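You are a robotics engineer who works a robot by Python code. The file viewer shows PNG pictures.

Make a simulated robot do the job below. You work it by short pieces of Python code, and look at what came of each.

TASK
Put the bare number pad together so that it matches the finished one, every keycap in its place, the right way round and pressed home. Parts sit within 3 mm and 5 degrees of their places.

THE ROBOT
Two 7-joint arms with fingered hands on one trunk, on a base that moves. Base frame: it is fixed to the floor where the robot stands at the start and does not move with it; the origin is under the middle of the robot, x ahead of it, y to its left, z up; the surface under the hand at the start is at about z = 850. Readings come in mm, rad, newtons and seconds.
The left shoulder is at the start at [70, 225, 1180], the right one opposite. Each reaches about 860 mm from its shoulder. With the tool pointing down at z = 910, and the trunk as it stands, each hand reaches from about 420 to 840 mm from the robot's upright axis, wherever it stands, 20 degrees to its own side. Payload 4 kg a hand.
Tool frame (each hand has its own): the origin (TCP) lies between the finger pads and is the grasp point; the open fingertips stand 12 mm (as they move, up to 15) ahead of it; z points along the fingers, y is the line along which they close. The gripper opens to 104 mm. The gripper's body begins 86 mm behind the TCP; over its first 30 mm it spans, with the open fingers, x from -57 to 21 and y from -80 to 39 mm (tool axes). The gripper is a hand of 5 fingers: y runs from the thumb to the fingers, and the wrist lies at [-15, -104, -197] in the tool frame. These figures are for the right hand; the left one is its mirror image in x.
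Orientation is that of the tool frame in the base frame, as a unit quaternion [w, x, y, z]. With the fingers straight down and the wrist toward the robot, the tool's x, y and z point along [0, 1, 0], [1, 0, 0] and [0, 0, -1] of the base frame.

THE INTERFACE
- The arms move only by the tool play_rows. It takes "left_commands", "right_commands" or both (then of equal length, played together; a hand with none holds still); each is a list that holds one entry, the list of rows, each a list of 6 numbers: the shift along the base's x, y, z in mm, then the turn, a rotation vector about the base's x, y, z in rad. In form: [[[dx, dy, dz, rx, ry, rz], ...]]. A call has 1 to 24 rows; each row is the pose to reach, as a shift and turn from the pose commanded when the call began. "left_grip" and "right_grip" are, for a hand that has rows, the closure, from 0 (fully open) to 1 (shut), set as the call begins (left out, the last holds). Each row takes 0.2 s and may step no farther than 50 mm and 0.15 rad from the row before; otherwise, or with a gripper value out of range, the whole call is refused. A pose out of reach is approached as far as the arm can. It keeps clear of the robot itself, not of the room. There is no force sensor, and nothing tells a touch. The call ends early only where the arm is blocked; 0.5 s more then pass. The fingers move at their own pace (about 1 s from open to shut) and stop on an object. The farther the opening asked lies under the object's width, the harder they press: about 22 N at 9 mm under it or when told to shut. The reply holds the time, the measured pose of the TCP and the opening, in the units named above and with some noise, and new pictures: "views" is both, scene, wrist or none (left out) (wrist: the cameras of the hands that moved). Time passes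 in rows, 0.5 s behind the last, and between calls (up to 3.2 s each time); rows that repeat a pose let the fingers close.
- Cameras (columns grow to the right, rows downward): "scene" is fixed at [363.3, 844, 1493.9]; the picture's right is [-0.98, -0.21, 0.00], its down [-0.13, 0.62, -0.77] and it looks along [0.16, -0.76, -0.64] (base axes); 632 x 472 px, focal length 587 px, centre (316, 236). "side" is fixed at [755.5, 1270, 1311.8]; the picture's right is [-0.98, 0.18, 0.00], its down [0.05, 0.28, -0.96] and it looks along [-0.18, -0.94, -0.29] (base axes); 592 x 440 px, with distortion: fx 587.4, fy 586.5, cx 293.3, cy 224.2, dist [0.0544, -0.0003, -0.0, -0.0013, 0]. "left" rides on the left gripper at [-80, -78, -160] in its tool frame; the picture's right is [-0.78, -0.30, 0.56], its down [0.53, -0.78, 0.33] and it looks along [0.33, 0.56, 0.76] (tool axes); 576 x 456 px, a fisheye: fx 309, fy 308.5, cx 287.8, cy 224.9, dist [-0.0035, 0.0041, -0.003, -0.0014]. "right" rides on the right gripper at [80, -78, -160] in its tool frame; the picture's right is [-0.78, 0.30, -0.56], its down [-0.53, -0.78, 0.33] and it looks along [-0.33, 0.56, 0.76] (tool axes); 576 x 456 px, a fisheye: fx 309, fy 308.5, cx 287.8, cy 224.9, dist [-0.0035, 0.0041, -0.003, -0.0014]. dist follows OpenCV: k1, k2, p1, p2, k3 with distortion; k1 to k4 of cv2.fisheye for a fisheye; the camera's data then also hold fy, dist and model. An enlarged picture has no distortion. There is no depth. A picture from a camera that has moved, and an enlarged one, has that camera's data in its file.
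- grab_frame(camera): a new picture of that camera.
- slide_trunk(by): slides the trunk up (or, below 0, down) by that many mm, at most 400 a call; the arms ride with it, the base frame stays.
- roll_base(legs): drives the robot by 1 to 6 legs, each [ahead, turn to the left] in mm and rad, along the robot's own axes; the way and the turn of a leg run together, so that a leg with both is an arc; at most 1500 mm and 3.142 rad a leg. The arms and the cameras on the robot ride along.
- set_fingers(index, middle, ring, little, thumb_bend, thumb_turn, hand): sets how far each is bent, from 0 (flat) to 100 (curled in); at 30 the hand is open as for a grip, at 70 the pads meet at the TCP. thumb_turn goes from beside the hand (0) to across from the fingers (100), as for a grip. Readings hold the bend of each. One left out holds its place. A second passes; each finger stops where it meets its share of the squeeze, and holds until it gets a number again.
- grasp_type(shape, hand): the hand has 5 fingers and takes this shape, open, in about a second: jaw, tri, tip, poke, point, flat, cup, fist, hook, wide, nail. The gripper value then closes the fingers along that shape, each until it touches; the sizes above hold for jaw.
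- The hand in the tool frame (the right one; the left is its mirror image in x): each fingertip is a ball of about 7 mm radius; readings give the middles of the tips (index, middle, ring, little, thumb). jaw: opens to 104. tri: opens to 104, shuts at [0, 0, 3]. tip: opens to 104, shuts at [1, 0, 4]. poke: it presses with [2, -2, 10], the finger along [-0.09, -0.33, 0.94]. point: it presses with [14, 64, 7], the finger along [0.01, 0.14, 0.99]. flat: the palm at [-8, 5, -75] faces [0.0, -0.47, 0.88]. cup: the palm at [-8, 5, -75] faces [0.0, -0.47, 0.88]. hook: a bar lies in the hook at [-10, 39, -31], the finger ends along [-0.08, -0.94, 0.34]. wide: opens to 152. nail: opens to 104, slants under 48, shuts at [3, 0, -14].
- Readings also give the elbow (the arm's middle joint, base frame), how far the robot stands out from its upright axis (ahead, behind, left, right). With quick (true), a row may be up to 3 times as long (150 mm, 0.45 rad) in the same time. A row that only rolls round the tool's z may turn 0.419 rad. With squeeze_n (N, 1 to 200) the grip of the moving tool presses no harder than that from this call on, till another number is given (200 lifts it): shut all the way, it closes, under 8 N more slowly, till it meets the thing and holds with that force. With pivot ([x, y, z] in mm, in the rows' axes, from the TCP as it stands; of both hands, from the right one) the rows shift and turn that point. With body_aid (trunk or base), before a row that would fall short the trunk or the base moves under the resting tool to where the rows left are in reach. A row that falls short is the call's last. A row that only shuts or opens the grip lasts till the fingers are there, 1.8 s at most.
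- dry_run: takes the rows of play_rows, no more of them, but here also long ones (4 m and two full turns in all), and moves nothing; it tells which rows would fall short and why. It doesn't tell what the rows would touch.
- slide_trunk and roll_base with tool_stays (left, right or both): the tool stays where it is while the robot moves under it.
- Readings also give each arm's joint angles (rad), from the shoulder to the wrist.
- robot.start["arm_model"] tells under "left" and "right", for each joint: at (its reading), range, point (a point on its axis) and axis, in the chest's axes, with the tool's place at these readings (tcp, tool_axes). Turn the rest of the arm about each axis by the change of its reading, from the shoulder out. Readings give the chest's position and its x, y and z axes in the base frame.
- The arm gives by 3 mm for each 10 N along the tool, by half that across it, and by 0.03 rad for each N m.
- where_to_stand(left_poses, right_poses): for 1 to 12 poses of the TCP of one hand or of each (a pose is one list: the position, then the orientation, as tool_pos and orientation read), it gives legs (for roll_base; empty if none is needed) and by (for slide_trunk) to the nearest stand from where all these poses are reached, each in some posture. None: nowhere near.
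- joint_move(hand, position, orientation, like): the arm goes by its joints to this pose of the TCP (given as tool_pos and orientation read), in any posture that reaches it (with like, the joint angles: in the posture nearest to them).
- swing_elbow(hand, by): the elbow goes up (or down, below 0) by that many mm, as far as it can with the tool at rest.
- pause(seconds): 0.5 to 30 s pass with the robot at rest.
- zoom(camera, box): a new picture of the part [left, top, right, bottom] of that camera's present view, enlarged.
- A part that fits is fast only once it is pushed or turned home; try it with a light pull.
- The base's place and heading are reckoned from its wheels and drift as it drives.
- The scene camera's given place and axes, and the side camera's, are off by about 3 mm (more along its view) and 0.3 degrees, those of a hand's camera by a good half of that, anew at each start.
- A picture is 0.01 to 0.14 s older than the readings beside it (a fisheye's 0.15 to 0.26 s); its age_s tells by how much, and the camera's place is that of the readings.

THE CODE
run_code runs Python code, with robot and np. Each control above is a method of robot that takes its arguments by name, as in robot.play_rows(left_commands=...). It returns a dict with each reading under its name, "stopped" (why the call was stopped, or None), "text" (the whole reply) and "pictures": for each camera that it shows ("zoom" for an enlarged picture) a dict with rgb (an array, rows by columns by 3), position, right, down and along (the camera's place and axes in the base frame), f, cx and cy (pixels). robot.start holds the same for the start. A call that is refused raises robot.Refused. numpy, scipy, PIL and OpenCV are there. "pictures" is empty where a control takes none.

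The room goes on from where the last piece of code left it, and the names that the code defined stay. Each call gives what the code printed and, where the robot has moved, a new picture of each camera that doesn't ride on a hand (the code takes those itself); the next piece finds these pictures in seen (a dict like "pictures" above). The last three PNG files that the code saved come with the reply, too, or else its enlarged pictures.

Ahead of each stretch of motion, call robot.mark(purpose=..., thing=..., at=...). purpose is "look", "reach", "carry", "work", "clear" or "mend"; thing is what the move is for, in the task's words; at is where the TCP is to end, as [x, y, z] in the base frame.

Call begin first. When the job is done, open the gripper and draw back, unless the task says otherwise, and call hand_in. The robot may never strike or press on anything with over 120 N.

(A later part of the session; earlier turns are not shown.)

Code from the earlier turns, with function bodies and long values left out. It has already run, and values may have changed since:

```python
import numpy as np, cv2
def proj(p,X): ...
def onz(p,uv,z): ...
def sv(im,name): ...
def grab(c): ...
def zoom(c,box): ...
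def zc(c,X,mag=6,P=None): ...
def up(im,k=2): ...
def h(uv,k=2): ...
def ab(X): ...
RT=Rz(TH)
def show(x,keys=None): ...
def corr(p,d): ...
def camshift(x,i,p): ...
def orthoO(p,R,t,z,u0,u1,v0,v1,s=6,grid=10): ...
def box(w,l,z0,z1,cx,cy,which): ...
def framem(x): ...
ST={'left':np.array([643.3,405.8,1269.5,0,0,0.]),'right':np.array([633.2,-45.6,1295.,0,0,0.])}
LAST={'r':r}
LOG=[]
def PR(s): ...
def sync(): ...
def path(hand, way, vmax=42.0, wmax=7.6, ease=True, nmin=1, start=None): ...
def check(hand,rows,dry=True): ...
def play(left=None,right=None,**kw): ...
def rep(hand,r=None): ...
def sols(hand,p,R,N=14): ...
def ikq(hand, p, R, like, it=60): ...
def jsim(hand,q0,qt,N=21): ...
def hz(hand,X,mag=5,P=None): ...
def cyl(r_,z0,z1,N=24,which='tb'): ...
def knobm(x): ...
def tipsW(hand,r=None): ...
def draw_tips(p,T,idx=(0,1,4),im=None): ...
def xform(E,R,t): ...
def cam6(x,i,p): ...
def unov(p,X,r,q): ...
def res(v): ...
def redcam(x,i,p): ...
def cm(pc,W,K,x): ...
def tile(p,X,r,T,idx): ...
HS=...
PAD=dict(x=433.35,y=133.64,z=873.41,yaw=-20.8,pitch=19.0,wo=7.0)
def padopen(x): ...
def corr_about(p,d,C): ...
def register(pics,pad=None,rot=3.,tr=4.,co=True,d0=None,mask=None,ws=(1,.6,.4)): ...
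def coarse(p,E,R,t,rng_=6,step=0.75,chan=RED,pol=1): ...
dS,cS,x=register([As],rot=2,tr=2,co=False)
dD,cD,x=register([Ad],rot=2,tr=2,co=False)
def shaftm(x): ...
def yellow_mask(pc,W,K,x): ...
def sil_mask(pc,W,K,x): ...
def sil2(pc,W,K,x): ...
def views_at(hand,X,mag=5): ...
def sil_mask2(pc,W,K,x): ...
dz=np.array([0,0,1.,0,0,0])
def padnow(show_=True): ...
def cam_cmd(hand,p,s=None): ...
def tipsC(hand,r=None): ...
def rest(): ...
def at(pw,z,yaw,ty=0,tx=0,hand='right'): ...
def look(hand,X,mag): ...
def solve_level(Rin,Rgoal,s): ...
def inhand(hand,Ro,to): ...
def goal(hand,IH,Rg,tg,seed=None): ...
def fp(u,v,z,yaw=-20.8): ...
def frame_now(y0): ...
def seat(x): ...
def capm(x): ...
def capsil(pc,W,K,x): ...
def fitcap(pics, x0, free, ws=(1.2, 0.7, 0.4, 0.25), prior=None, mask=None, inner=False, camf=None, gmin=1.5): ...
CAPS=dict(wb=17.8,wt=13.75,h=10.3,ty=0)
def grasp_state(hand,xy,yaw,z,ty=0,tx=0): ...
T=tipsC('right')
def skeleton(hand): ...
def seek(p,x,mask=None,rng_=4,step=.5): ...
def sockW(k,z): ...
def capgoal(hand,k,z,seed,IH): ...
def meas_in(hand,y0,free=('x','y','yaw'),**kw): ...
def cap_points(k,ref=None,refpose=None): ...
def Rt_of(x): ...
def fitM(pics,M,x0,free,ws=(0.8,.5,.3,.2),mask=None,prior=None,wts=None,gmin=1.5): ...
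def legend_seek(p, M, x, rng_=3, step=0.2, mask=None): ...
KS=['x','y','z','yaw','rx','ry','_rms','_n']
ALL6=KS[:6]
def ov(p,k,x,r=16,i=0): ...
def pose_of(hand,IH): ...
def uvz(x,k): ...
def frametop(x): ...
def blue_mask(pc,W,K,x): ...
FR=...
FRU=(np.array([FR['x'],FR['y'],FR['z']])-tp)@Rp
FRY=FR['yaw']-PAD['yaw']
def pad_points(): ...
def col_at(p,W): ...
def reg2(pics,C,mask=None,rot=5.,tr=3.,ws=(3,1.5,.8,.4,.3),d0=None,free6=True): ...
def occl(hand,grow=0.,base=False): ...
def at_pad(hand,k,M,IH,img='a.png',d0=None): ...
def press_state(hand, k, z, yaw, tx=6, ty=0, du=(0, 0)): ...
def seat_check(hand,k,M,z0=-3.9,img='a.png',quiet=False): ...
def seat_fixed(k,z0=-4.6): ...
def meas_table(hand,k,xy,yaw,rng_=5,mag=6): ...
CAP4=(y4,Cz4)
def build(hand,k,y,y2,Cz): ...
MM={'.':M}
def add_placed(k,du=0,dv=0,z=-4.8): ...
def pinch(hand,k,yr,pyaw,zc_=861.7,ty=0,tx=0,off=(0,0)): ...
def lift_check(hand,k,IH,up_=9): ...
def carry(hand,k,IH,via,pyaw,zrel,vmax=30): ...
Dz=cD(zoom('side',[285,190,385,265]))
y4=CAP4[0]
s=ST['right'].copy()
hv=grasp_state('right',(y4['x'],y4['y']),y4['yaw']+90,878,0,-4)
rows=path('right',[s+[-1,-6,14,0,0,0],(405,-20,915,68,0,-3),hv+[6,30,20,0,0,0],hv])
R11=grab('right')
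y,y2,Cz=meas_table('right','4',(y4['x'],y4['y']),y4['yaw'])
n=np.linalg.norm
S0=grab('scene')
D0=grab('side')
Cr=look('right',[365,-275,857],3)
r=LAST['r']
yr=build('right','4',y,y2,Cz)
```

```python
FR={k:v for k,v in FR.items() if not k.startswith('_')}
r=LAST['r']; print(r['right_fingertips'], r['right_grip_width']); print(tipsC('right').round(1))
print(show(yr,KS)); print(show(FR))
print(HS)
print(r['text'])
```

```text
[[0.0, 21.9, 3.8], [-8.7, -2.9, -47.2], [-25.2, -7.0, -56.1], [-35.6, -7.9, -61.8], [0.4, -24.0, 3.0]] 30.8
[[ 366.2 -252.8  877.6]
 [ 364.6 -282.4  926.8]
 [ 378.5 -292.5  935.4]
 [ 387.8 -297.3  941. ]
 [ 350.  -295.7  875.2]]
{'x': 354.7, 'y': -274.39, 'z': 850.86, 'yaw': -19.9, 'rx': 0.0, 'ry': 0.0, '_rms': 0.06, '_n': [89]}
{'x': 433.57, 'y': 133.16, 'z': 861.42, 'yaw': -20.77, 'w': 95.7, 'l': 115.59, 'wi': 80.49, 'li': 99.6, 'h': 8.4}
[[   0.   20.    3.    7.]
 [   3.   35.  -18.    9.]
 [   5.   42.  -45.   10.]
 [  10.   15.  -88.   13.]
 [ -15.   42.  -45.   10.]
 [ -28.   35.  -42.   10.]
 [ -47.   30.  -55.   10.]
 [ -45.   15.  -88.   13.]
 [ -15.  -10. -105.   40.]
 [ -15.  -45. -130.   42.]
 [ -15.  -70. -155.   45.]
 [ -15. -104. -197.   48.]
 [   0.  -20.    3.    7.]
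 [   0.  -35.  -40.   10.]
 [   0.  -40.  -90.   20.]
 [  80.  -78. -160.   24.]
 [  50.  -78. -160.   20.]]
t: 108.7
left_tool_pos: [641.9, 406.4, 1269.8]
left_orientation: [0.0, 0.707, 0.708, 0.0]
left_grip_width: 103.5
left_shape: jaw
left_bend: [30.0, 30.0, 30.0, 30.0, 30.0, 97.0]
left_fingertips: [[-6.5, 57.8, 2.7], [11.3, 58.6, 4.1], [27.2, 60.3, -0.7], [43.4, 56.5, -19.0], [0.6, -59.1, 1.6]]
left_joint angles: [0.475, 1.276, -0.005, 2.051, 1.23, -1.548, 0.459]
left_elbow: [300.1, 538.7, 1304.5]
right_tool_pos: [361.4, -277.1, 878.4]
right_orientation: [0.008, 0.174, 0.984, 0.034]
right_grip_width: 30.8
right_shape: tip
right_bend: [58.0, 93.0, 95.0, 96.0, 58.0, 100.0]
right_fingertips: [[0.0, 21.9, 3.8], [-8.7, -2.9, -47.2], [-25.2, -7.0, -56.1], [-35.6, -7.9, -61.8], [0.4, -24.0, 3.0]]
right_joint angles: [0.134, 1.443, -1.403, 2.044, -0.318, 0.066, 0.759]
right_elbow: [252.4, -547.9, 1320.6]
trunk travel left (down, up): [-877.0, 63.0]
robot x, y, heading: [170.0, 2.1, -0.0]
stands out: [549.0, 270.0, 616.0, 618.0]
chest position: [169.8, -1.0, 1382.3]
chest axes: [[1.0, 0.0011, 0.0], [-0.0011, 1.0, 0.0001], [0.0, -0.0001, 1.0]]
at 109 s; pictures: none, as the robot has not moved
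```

```python
def pinch(hand,k,yr,pyaw,zc_=861.0,ty=0,tx=-4,off=(0,0),sq=3,pre=None):
    Rc,tc=Rt_of(yr); c=tc+Rc@[off[0],off[1],0]
    g=grasp_state(hand,c[:2],pyaw,zc_+(yr['z']-851.0)*0.7,ty,tx); d=ST[hand][2]-g[2]
    kw={} if pre is None else {hand+'_grip':pre}
    play(**{hand:[g+0.55*d*dz,g+0.15*d*dz,g]},**kw)
    r=play(**{hand:[g],hand+'_grip':1.0},squeeze_n=sq); rest(); rep(hand)
    Cz=look(hand,tc+[0,0,6],6); y1,sc=legend_seek(Cz,MM[k],yr,rng_=4); y1=fitM([Cz],MM[k],y1,['x','y','yaw','rx','ry'],mask=occl(hand))
    IH=inhand(hand,*Rt_of(y1)); print('gripped',round(float(sc)),show(y1,KS),IH[1].round(2)); sv(ov(Cz,k,y1,20),'a.png'); return y1,IH
robot.mark(purpose='reach',thing='keycap 4',at=[356,-277,861])
y1,IH=pinch('right','4',yr,yr['yaw']+90,pre=0.75)
```

```text
t 111.4 right cmd [ 358.4 -276.1  860.9   70.1    0.    -4. ] err [-0.2 -0.4  1.3] rot [-0.26  0.06 -0.27] w 9.0 tips [1.0, 9.7, 4.2] [0.1, -16.3, 3.7] chest z 1381.8 q [0.073, 1.405, -1.354, 2.0, -0.298, 0.07, 0.719]
gripped 36 {'x': 354.38, 'y': -275.06, 'z': 850.86, 'yaw': -19.22, 'rx': 1.64, 'ry': -1.51, '_rms': 0.03, '_n': [325]} [ 0.92 -3.86 11.7 ]
at 111 s; pictures: scene, side, a.png
```

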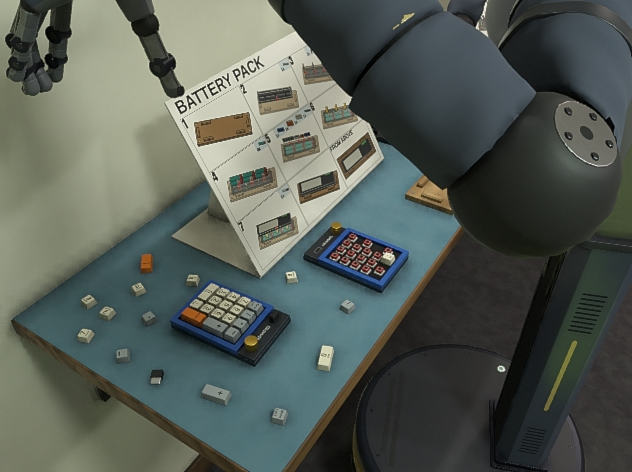

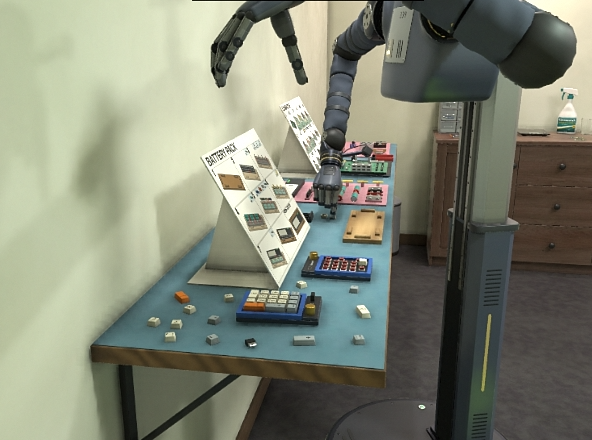

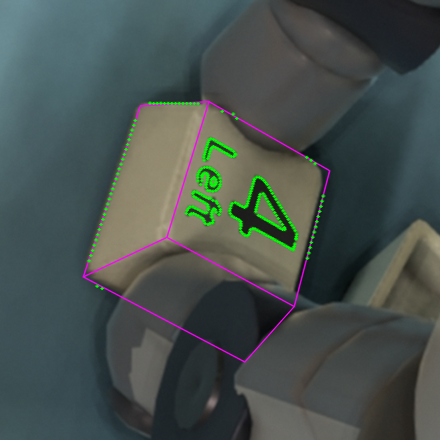

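```python
Cz=look('right',[354.4,-275,857],6); sv(up(Cz['rgb'],2),'a.png')
Dz=zc('side',[354.4,-275,860],6); sv(up(Dz['rgb'],2),'b.png')
print(LAST['r']['right_bend'], LAST['r']['right_fingertips'])
```

```text
[67.0, 97.0, 99.0, 100.0, 64.0, 100.0] [[1.0, 9.7, 4.2], [-8.4, -3.0, -53.1], [-24.9, -6.2, -60.9], [-36.8, -6.2, -66.7], [0.1, -16.3, 3.7]]
at 111 s; pictures: a.png, b.png
```

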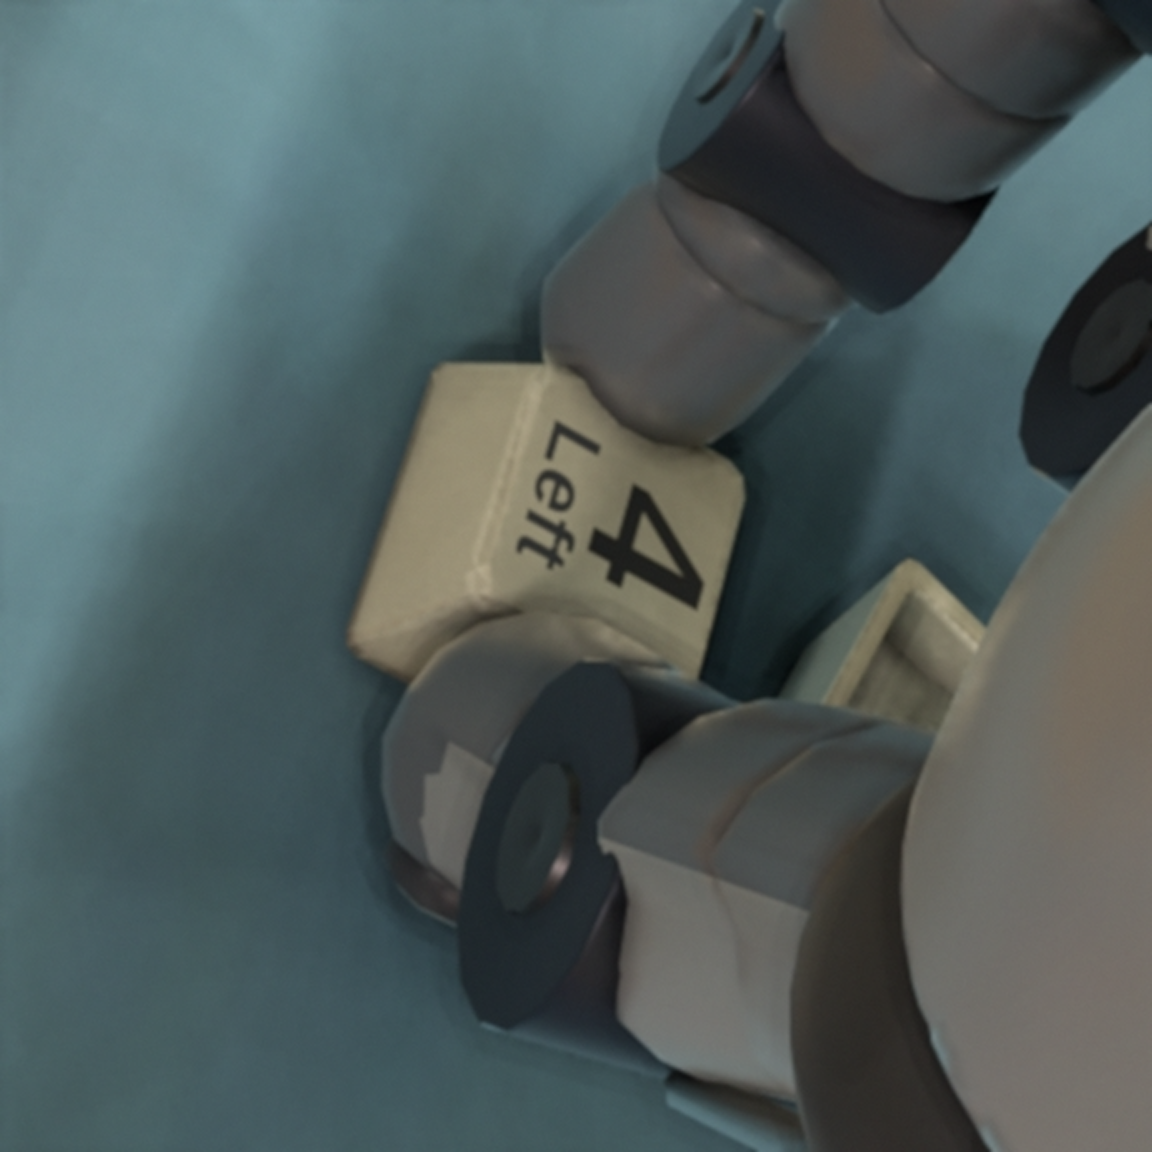

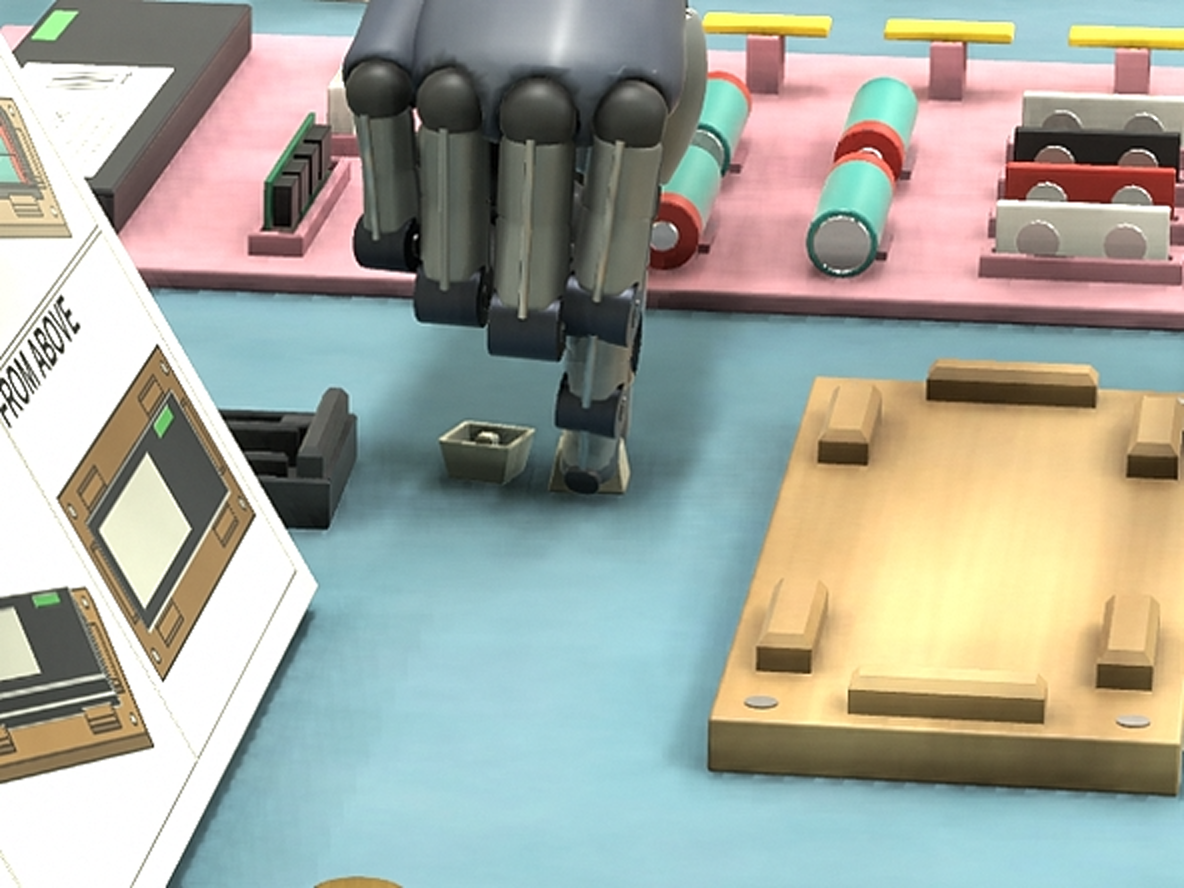

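```python
def drawballs(p,C,rs,X,r,size=700,extra=()):
    u,v=proj(p,X)[0]; ppm=p['f']/((np.array(X)-p['position'])@np.array(p['along'])); k=size/(2*r*ppm)
    M=np.array([[k,0,size/2-u*k],[0,k,size/2-v*k]]); o=cv2.warpAffine(p['rgb'],M,(size,size),flags=cv2.INTER_CUBIC)
    for c,r_ in zip(C,rs):
        d=c-p['position']; d/=n(d); a=np.cross(d,[0,0,1.]); a/=n(a); b=np.cross(d,a); th=np.linspace(0,2*np.pi,60)
        q=proj(p,c+r_*(np.outer(np.cos(th),a)+np.outer(np.sin(th),b)))@M[:,:2].T+M[:,2]
        cv2.polylines(o,[(q*16).astype(np.int32)],True,(255,255,0),1,cv2.LINE_AA,4)
        q=proj(p,c)[0]@M[:,:2].T+M[:,2]; cv2.circle(o,(int(q[0]),int(q[1])),2,(255,0,0),-1)
    for E,R,t in extra:
        for a,b,n1,n2,kk in E:
            q=proj(p,[R@a+t,R@b+t])@M[:,:2].T+M[:,2]; cv2.line(o,tuple(int(z) for z in q[0]*16),tuple(int(z) for z in q[1]*16),(255,0,255),1,cv2.LINE_AA,4)
    return o
T=tipsC('right'); print(T[[0,4]].round(1))
X=np.array([354.4,-275,860]); ex=[capm(dict(y1,**CAPS))]
sv(np.hstack([drawballs(Cz,T[[0,4]],[7,7.6],X,28,extra=ex),drawballs(cD(Dz),T[[0,4]],[7,7.6],X,28,extra=ex)]),'a.png')
```

```text
[[ 358.7 -262.8  859.3]
 [ 350.7 -287.5  858. ]]
at 111 s; pictures: a.png
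```

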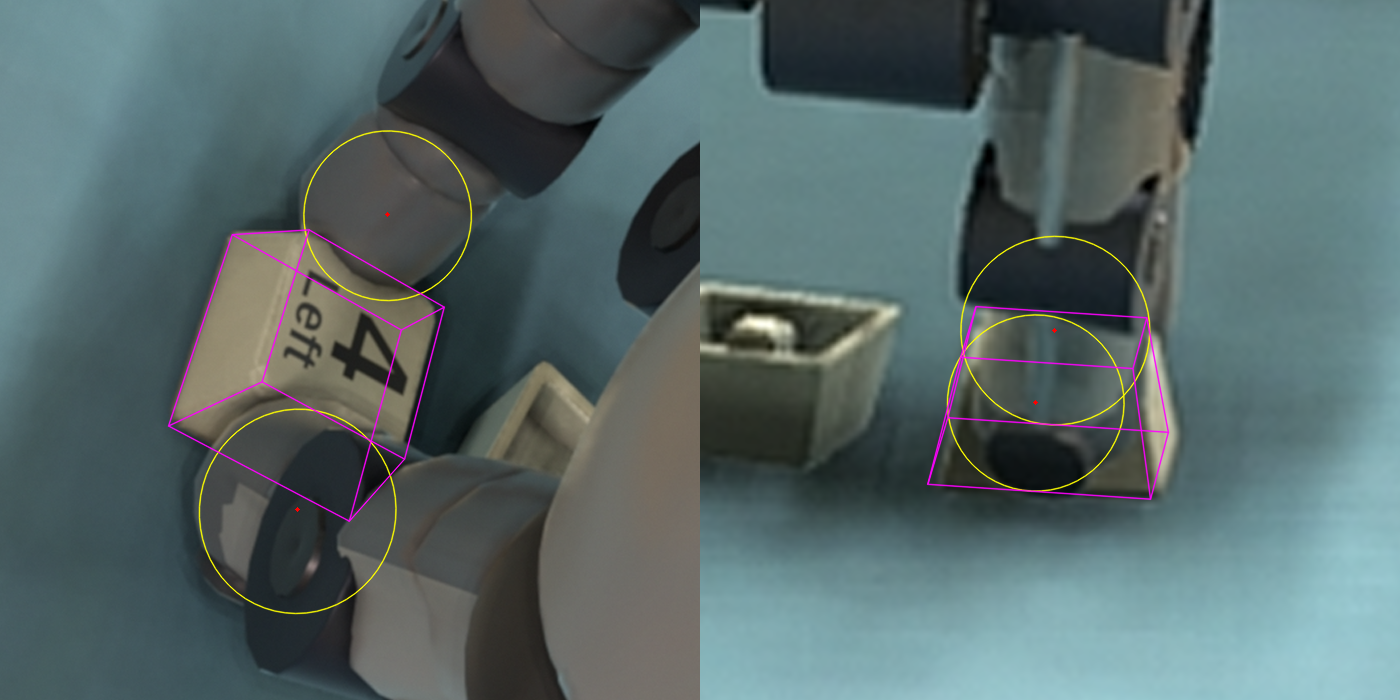

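```python
robot.mark(purpose='carry',thing='keycap 4',at=[358,-276,870])
s=ST['right'].copy(); s2=s.copy(); s2[5]=-0.7
c=PR(s)[0]+PR(s)[1]@[0,-3,8]; s2[:2]=(c-PR(s2)[1]@[0,-3,8])[:2]
play(right=[s2,s2]); rep('right')
IH=inhand('right',*Rt_of(dict(y1,rx=0,ry=0,z=850.0)))
y2_,IH=lift_check('right','4',IH,up_=8)
Dz=zc('side',[354.4,-275,866],6); T=tipsC('right'); X=np.array([354.4,-275,866]); ex=[capm(dict(y2_,**CAPS))]
Cz=look('right',X,6)
sv(np.hstack([drawballs(Cz,T[[0,4]],[7,7.6],X,28,extra=ex),drawballs(cD(Dz),T[[0,4]],[7,7.6],X,28,extra=ex)]),'a.png')
```

```text
t 112.2 right cmd [ 358.5 -275.7  860.9   70.1    0.    -0.7] err [-0.3  1.5  2.2] rot [ 0.07 -0.24  0.2 ] w 9.0 tips [2.7, 9.3, 4.3] [-0.5, -16.6, 3.2] chest z 1381.8 q [0.426, 1.4, -1.726, 2.03, -0.389, -0.014, 0.845]
t 113.4 right cmd [ 358.5 -275.7  868.9   70.1    0.    -0.7] err [-0.5 -0.  -0.2] rot [ 0.07 -0.24  0.09] w 8.9 tips [1.2, 9.4, 3.6] [0.3, -15.6, 2.9] chest z 1381.8 q [0.476, 1.414, -1.773, 2.047, -0.38, -0.017, 0.841]
lifted 33 {'x': 354.84, 'y': -274.35, 'z': 856.97, 'yaw': -17.44, 'rx': -1.14, 'ry': -3.2, '_rms': 0.02, '_n': [321]} [ 0.73 -2.85 13.8 ]
at 113 s; pictures: scene, side, b.png, a.png
```

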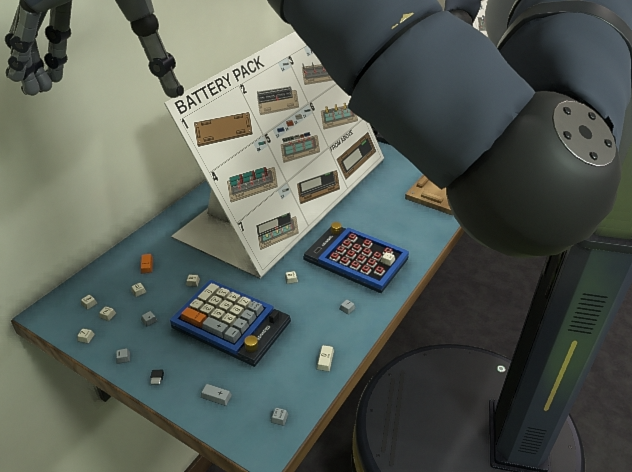

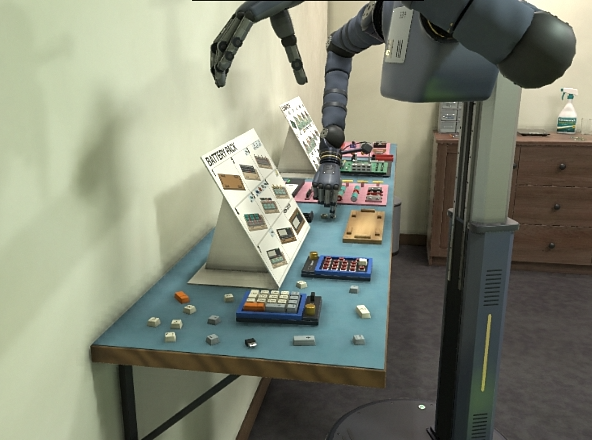

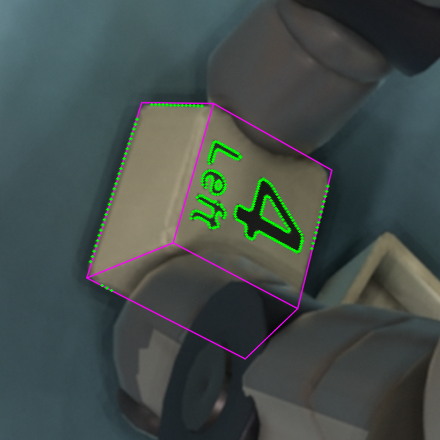

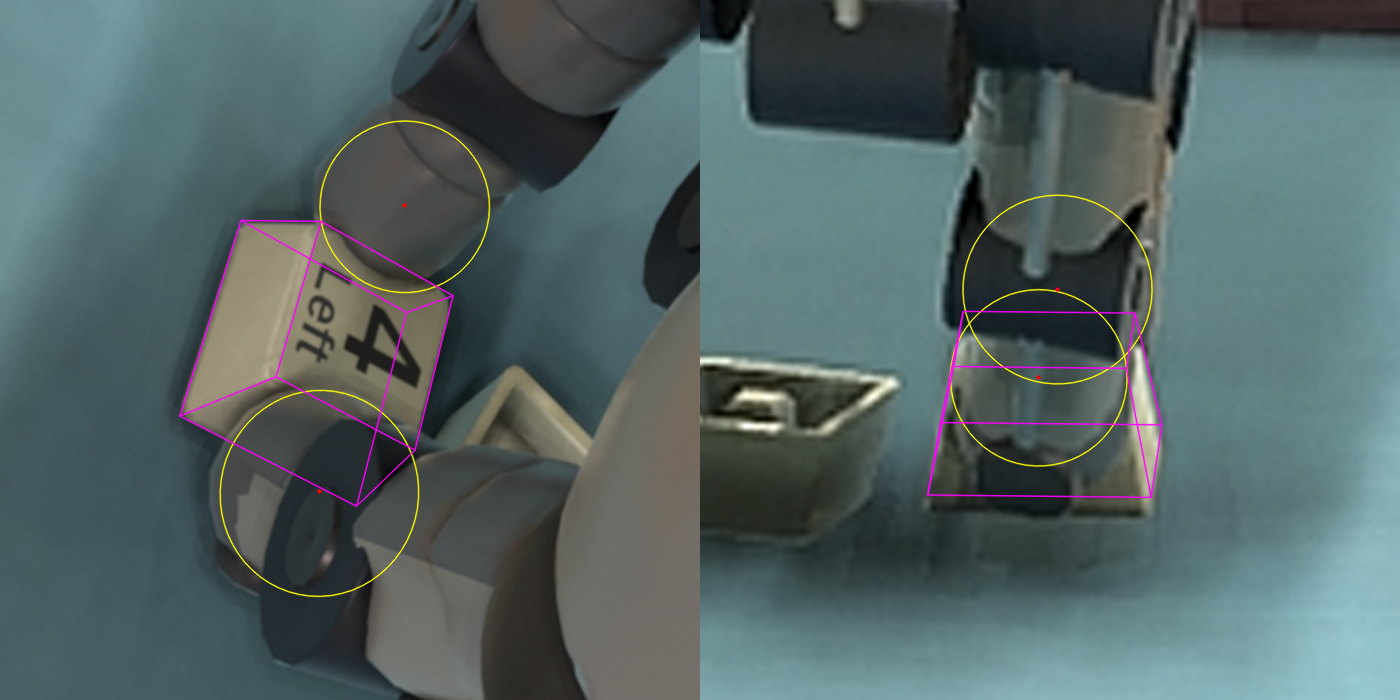

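```python
def tw(a,b): return (np.array([a,b,0])@RT.T)[:2]
def held(hand,k,IH,img='b.png'):
    y0=pose_of(hand,IH); Cz=look(hand,[y0['x'],y0['y'],y0['z']+6],6); y1,sc=legend_seek(Cz,MM[k],y0,rng_=3); y1=fitM([Cz],MM[k],y1,ALL6,mask=occl(hand))
    J=inhand(hand,*Rt_of(y1)); print('held',round(float(sc)),show(y1,KS),J[1].round(2),'w',LAST['r'][hand+'_grip_width'])
    if img: sv(ov(Cz,k,y1,20),img)
    return sc,J
print((ST['right'][:3]@RT).round(1), (sockW('4',873)@RT).round(1))
w=[np.r_[tw(427,-60),869,69.5,0,-0.7],np.r_[tw(424,110),869,69,0,-0.7]]
rows=path('right',w,vmax=15); print(check('right',rows))
robot.mark(purpose='carry',thing='keycap 4',at=[float(v) for v in capgoal('right','4',PAD['z'],[69,0,0],IH)[:3]])
play(right=rows); rep('right'); sc,J=held('right','4',IH)
```

```text
[ 434.2 -126.6  868.9] [355.  310.4 873. ]
rows 18 sign 26 wall 229 wrist 344..366 | every row is in reach
t 117.3 right cmd [435.  -51.5 869.   69.    0.   -0.7] err [-0.5  0.7  0.7] rot [-0.02 -0.1   0.27] w 7.5 tips [1.2, 9.4, 3.6] [0.3, -15.6, 3.6] chest z 1383.4 q [0.843, 0.73, -1.991, 2.046, 0.077, -0.607, 0.799]
held 38 {'x': 431.75, 'y': -49.96, 'z': 856.42, 'yaw': -19.9, 'rx': -0.5, 'ry': -2.07, '_rms': 0.02, '_n': [321]} [ 0.34 -2.48 14.45] w 7.5
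at 117 s; pictures: scene, side, b.png
```

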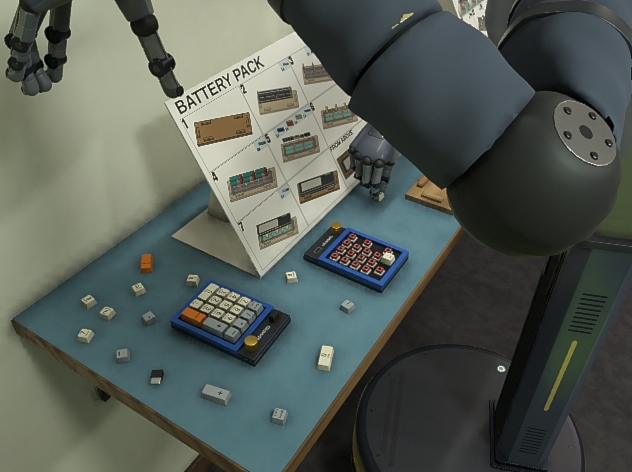

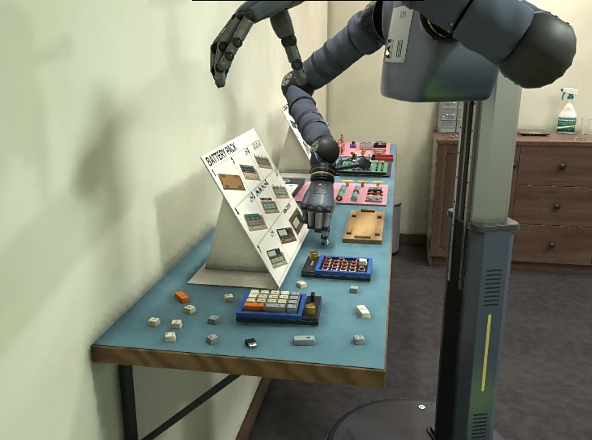

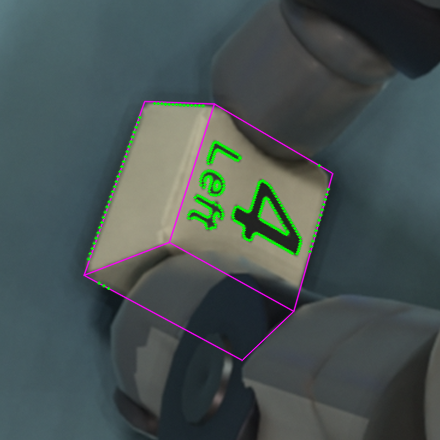

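```python
IH=J; yy=pose_of('right',IH); X=np.array([yy['x'],yy['y'],yy['z']+10]); T=tipsC('right'); ex=[capm(dict(yy,**CAPS))]
Dz=zc('side',X,6); Sz=zc('scene',X,6); Cz=look('right',X,6)
A=np.hstack([drawballs(p,T[[0,4]],[7,7.6],X,26,size=600,extra=ex) for p in (Cz,cD(Dz),cS(Sz))])
B=np.hstack([drawballs(p,[],[],X,26,size=600) for p in (Cz,cD(Dz),cS(Sz))])
sv(np.vstack([A,B]),'a.png')
```

```text
at 117 s; pictures: a.png
```

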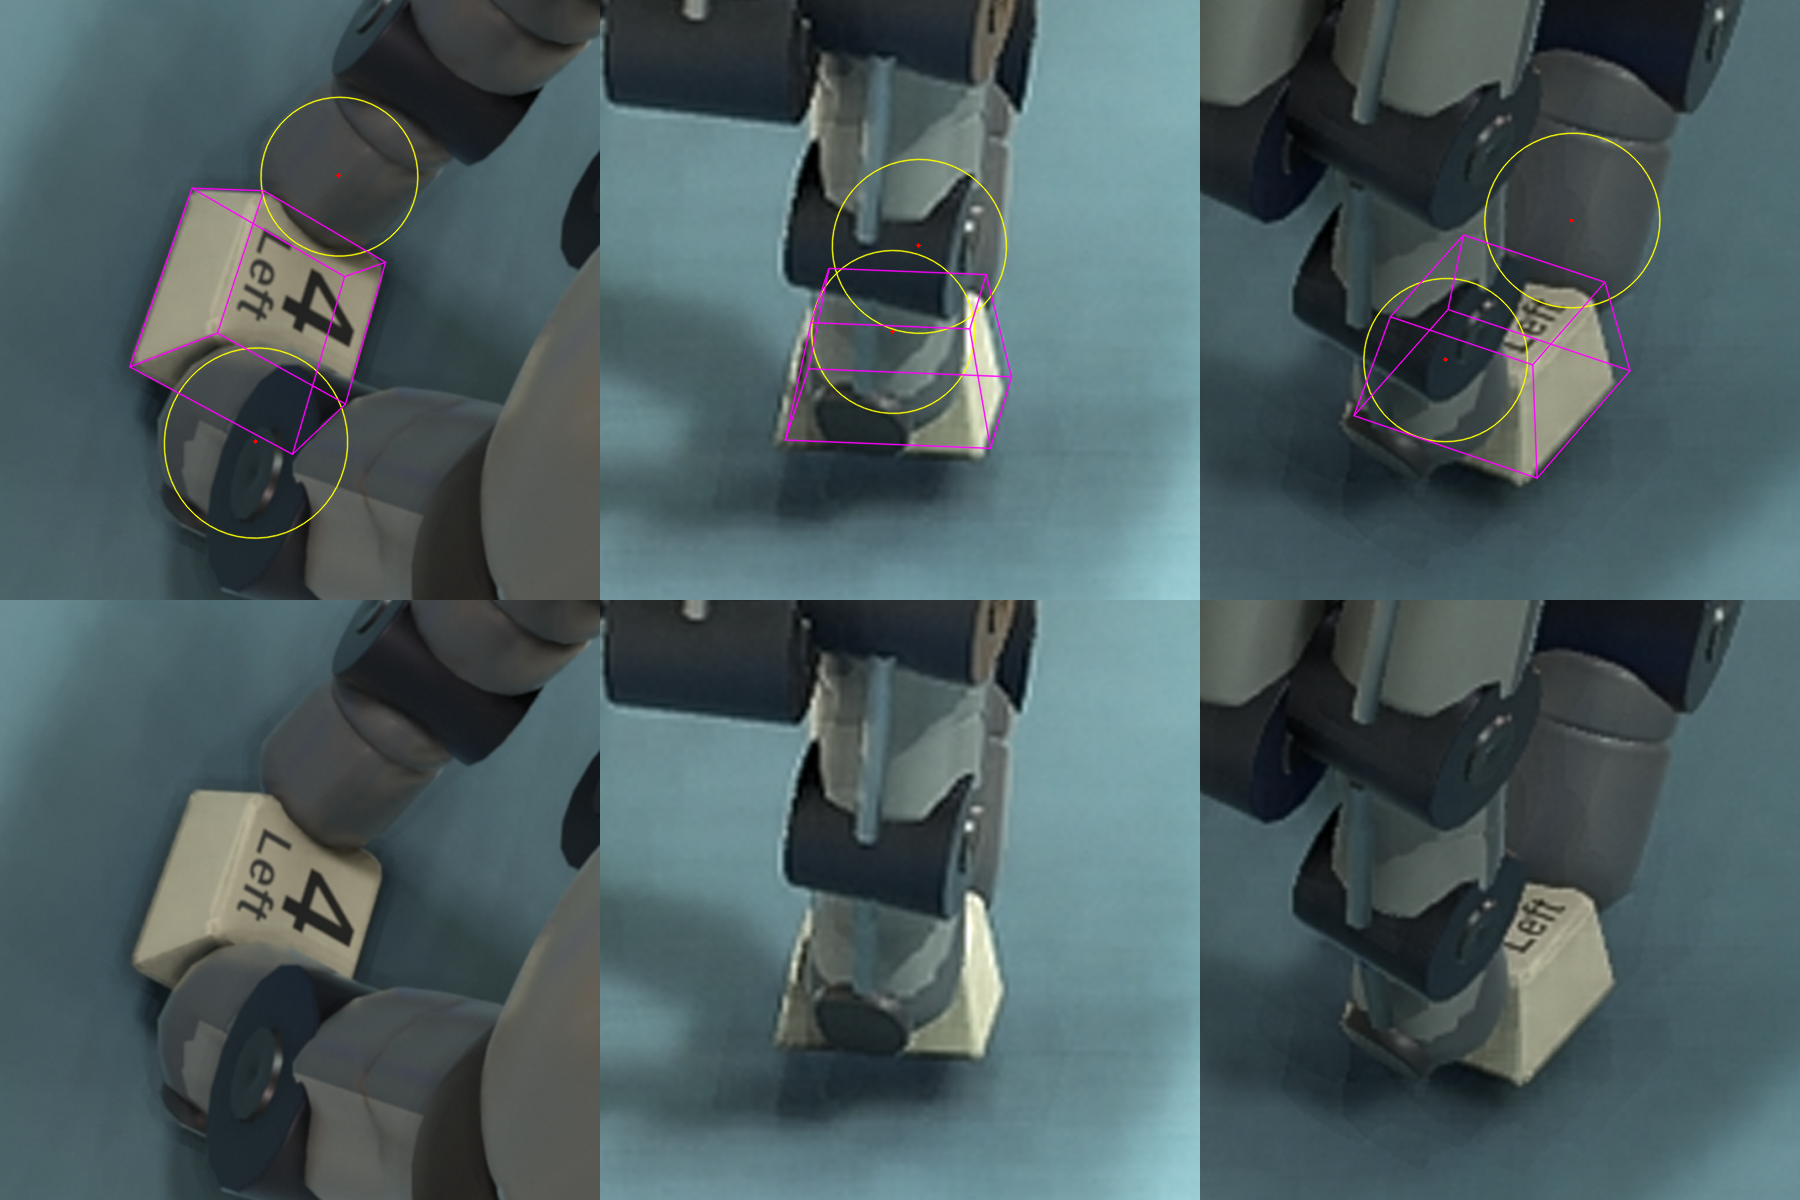

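```python
g=robot.grab_frame(camera='right'); print([k for k in g if k not in('pictures','text')]); print(g['text'][:600])
for i in range(4): held('right','4',IH,img=None)
rest(); rep('right')
for i in range(3): held('right','4',IH,img=None)
```

```text
['stopped', 'taken']
taken
held 40 {'x': 431.74, 'y': -49.97, 'z': 856.42, 'yaw': -19.9, 'rx': -0.51, 'ry': -2.08, '_rms': 0.02, '_n': [321]} [ 0.34 -2.49 14.45] w 7.5
held 40 {'x': 431.74, 'y': -49.97, 'z': 856.42, 'yaw': -19.9, 'rx': -0.51, 'ry': -2.08, '_rms': 0.02, '_n': [321]} [ 0.35 -2.49 14.45] w 7.5
held 40 {'x': 431.75, 'y': -49.96, 'z': 856.41, 'yaw': -19.9, 'rx': -0.51, 'ry': -2.06, '_rms': 0.02, '_n': [321]} [ 0.34 -2.48 14.46] w 7.5
held 40 {'x': 431.74, 'y': -49.97, 'z': 856.43, 'yaw': -19.9, 'rx': -0.51, 'ry': -2.08, '_rms': 0.02, '_n': [321]} [ 0.35 -2.49 14.44] w 7.5
t 117.8 right cmd [435.  -51.5 869.   69.    0.   -0.7] err [-0.4  0.7  0.8] rot [ 0.09 -0.12  0.27] w 7.5 tips [1.2, 9.4, 3.6] [0.3, -15.6, 3.6] chest z 1383.4 q [0.843, 0.731, -1.99, 2.046, 0.077, -0.607, 0.799]
held 40 {'x': 431.74, 'y': -49.97, 'z': 856.43, 'yaw': -19.9, 'rx': -0.5, 'ry': -2.06, '_rms': 0.02, '_n': [321]} [ 0.35 -2.49 14.44] w 7.5
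held 40 {'x': 431.74, 'y': -49.97, 'z': 856.43, 'yaw': -19.9, 'rx': -0.5, 'ry': -2.07, '_rms': 0.02, '_n': [321]} [ 0.35 -2.49 14.44] w 7.5
held 40 {'x': 431.74, 'y': -49.97, 'z': 856.44, 'yaw': -19.91, 'rx': -0.5, 'ry': -2.08, '_rms': 0.02, '_n': [321]} [ 0.35 -2.49 14.43] w 7.5
at 118 s; pictures: scene, side, 717_zoom.png, 718_zoom.png, 719_zoom.png
```

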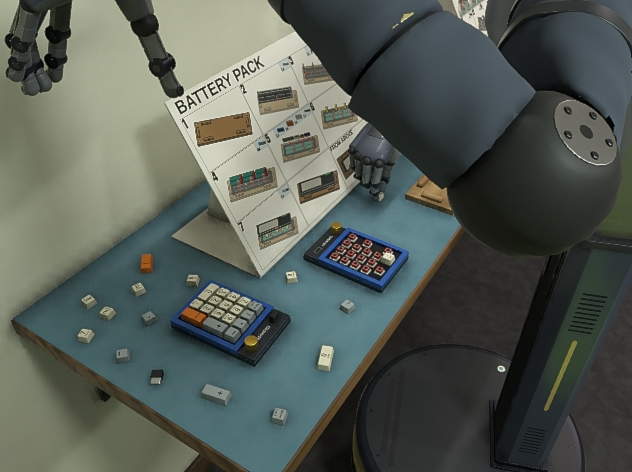

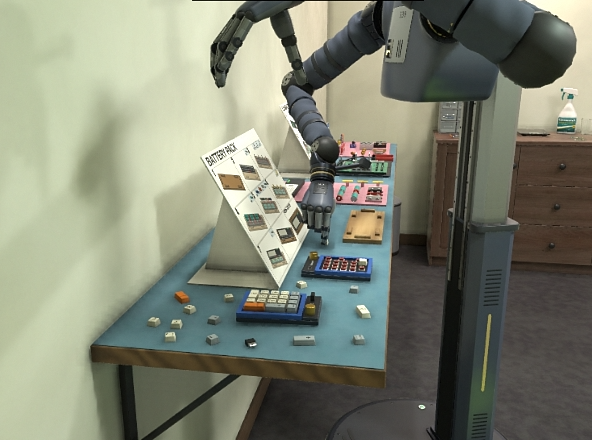

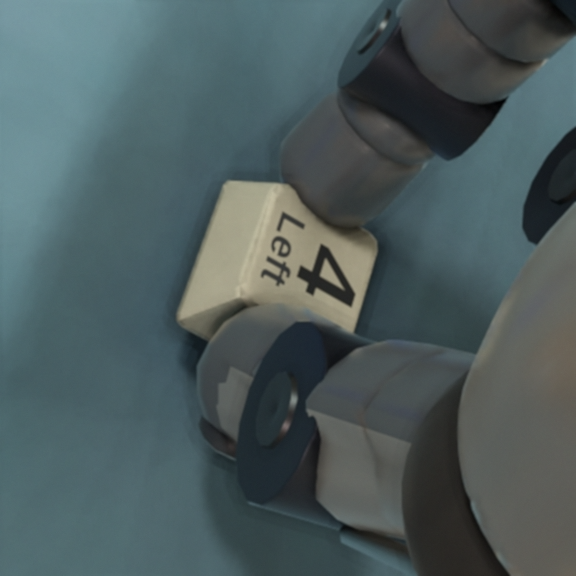

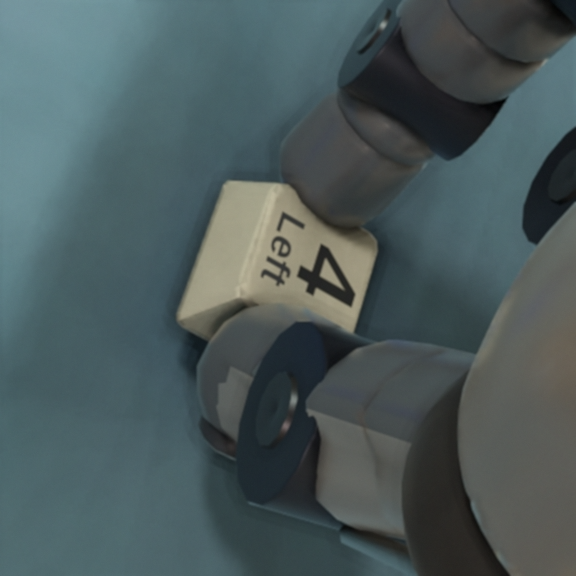

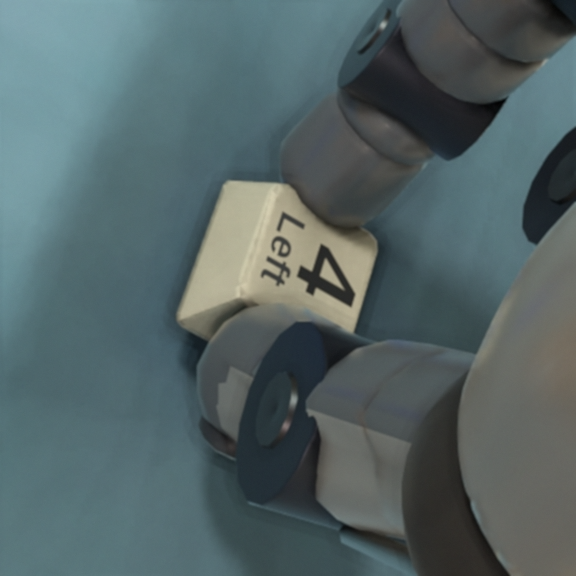

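```python
sc,IH=held('right','4',IH,img=None)
yy=pose_of('right',IH); Xa=np.array([yy['x'],yy['y'],yy['z']+8]); Ca=look('right',Xa,6); IHa=IH
w=[np.r_[tw(405,165),869.5,69,0,-0.7],np.r_[tw(380,203),872,69,0,-0.7]]
rows=path('right',w,vmax=9); print(check('right',rows))
play(right=rows); rep('right'); sc,IH=held('right','4',IH,img=None)
yy=pose_of('right',IHa); Cb=look('right',[yy['x'],yy['y'],yy['z']+8],6)
ga=Ca['rgb'].mean(2); gb=Cb['rgb'].mean(2); sv(up(np.hstack([Ca['rgb'],Cb['rgb'],np.dstack([ga,gb,gb]).astype(np.uint8)]),1),'a.png')
```

```text
held 40 {'x': 431.74, 'y': -49.97, 'z': 856.43, 'yaw': -19.91, 'rx': -0.5, 'ry': -2.08, '_rms': 0.02, '_n': [321]} [ 0.35 -2.49 14.44] w 7.5
rows 14 sign 28 wall 241 wrist 367..392 | every row is in reach
t 120.9 right cmd [427.8  51.1 872.   69.    0.   -0.7] err [ 1.3  0.1 -0.2] rot [ 0.09 -0.12  0.27] w 7.6 tips [1.2, 9.4, 3.6] [-0.7, -15.3, 2.7] chest z 1382.2 q [0.803, 0.429, -1.934, 1.946, 0.138, -0.798, 0.836]
held 37 {'x': 424.92, 'y': 53.39, 'z': 859.21, 'yaw': -21.65, 'rx': -0.38, 'ry': -5.24, '_rms': 0.02, '_n': [318]} [ 0.24 -1.67 14.67] w 7.6
at 121 s; pictures: scene, side, a.png
```

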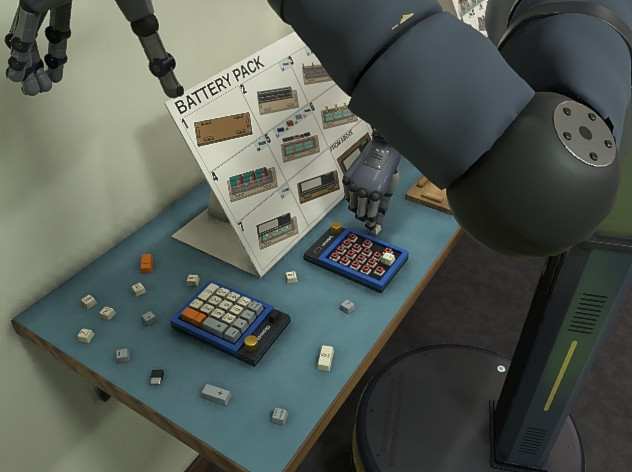

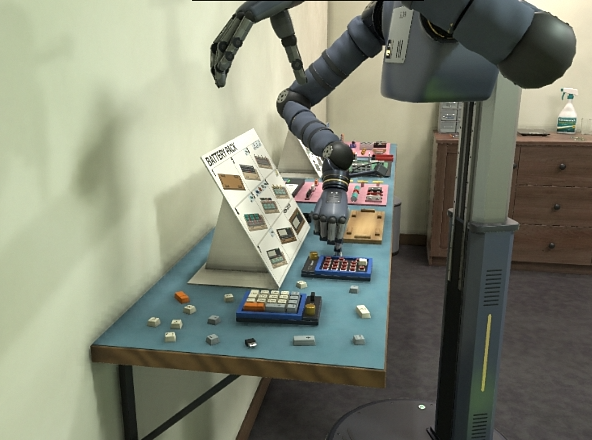

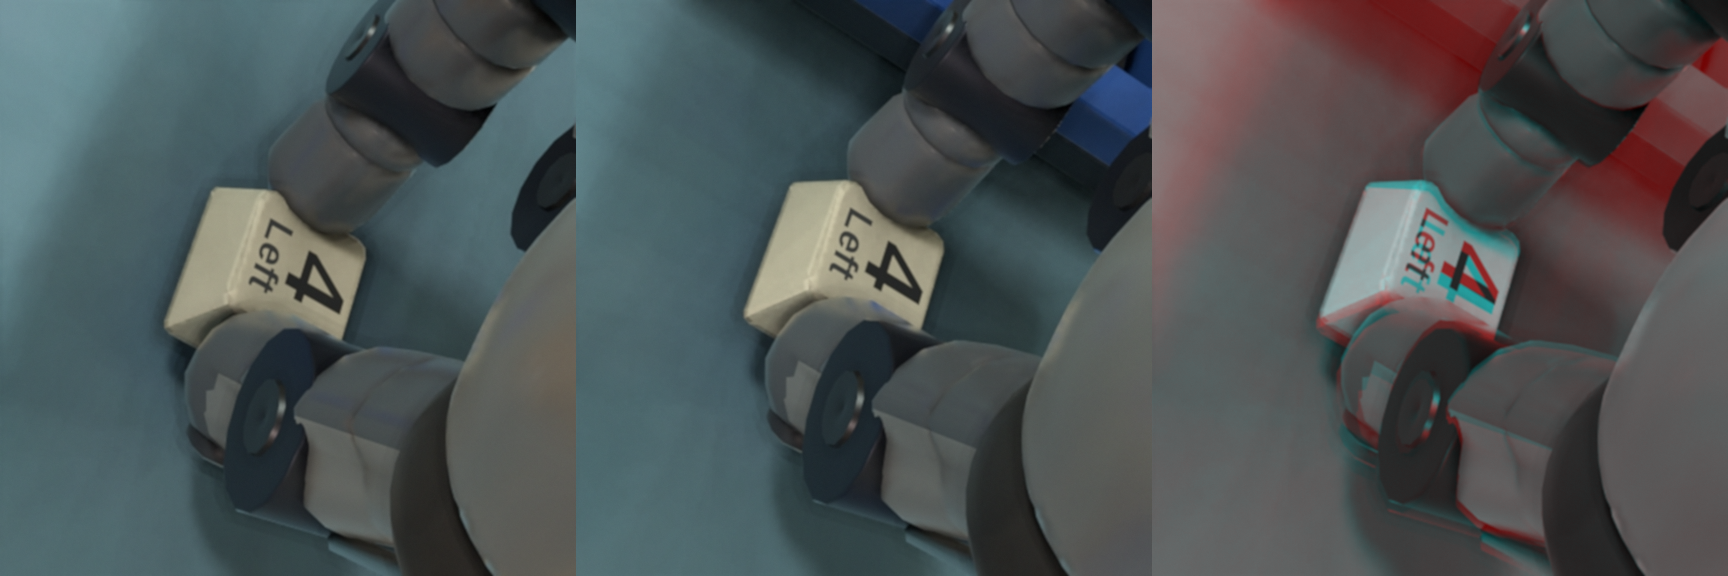

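```python
robot.mark(purpose='reach',thing='keycap 0',at=[457,338,865])
r=robot.grasp_type(shape='nail',hand='left'); LAST['r']=r; print(r['left_fingertips'],r['left_grip_width'])
```

```text
[[-0.2, 57.8, 3.7], [9.0, -2.8, -45.7], [24.1, -7.9, -52.1], [36.4, -9.2, -56.4], [0.6, -59.1, 1.6]] 103.6
at 122 s; pictures: scene, side
```

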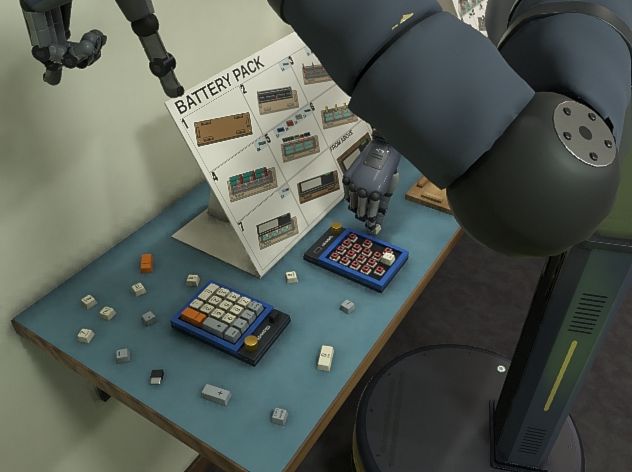

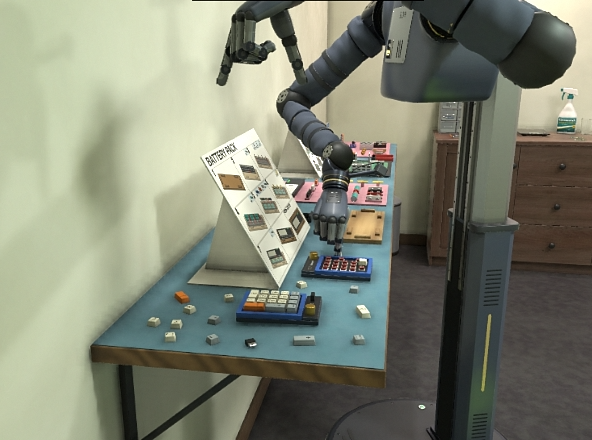

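```python
r=play(left=[ST['left']],left_grip=0.73); rep('left'); print(r['left_bend'],r['left_fingertips'])
T=tipsC('left'); X=(T[0]+T[4])/2+[0,0,12]
Dz=zc('side',X,6); Sz=zc('scene',X,4); Cz=look('left',X,4)
sv(np.hstack([drawballs(p,T[[0,4]],[7,7.6],X,45,size=700) for p in (cD(Dz),cS(Sz),Cz)]),'a.png'); sv(up(Dz['rgb'],2),'b.png')
```

```text
t 123.8 left cmd [ 643.3  405.8 1269.5    0.     0.     0. ] err [-1.2 -0.4  1.1] rot [0.   0.   0.08] w 28.3 tips [-1.6, 21.1, -14.3] [-1.5, -22.3, -14.8] chest z 1382.2 q [0.476, 1.276, -0.005, 2.051, 1.23, -1.548, 0.459]
[71.0, 93.0, 95.0, 96.0, 50.0, 100.0] [[-1.6, 21.1, -14.3], [8.4, -4.6, -48.0], [24.3, -7.5, -55.5], [36.3, -8.5, -60.7], [-1.5, -22.3, -14.8]]
at 124 s; pictures: scene, side, b.png
```

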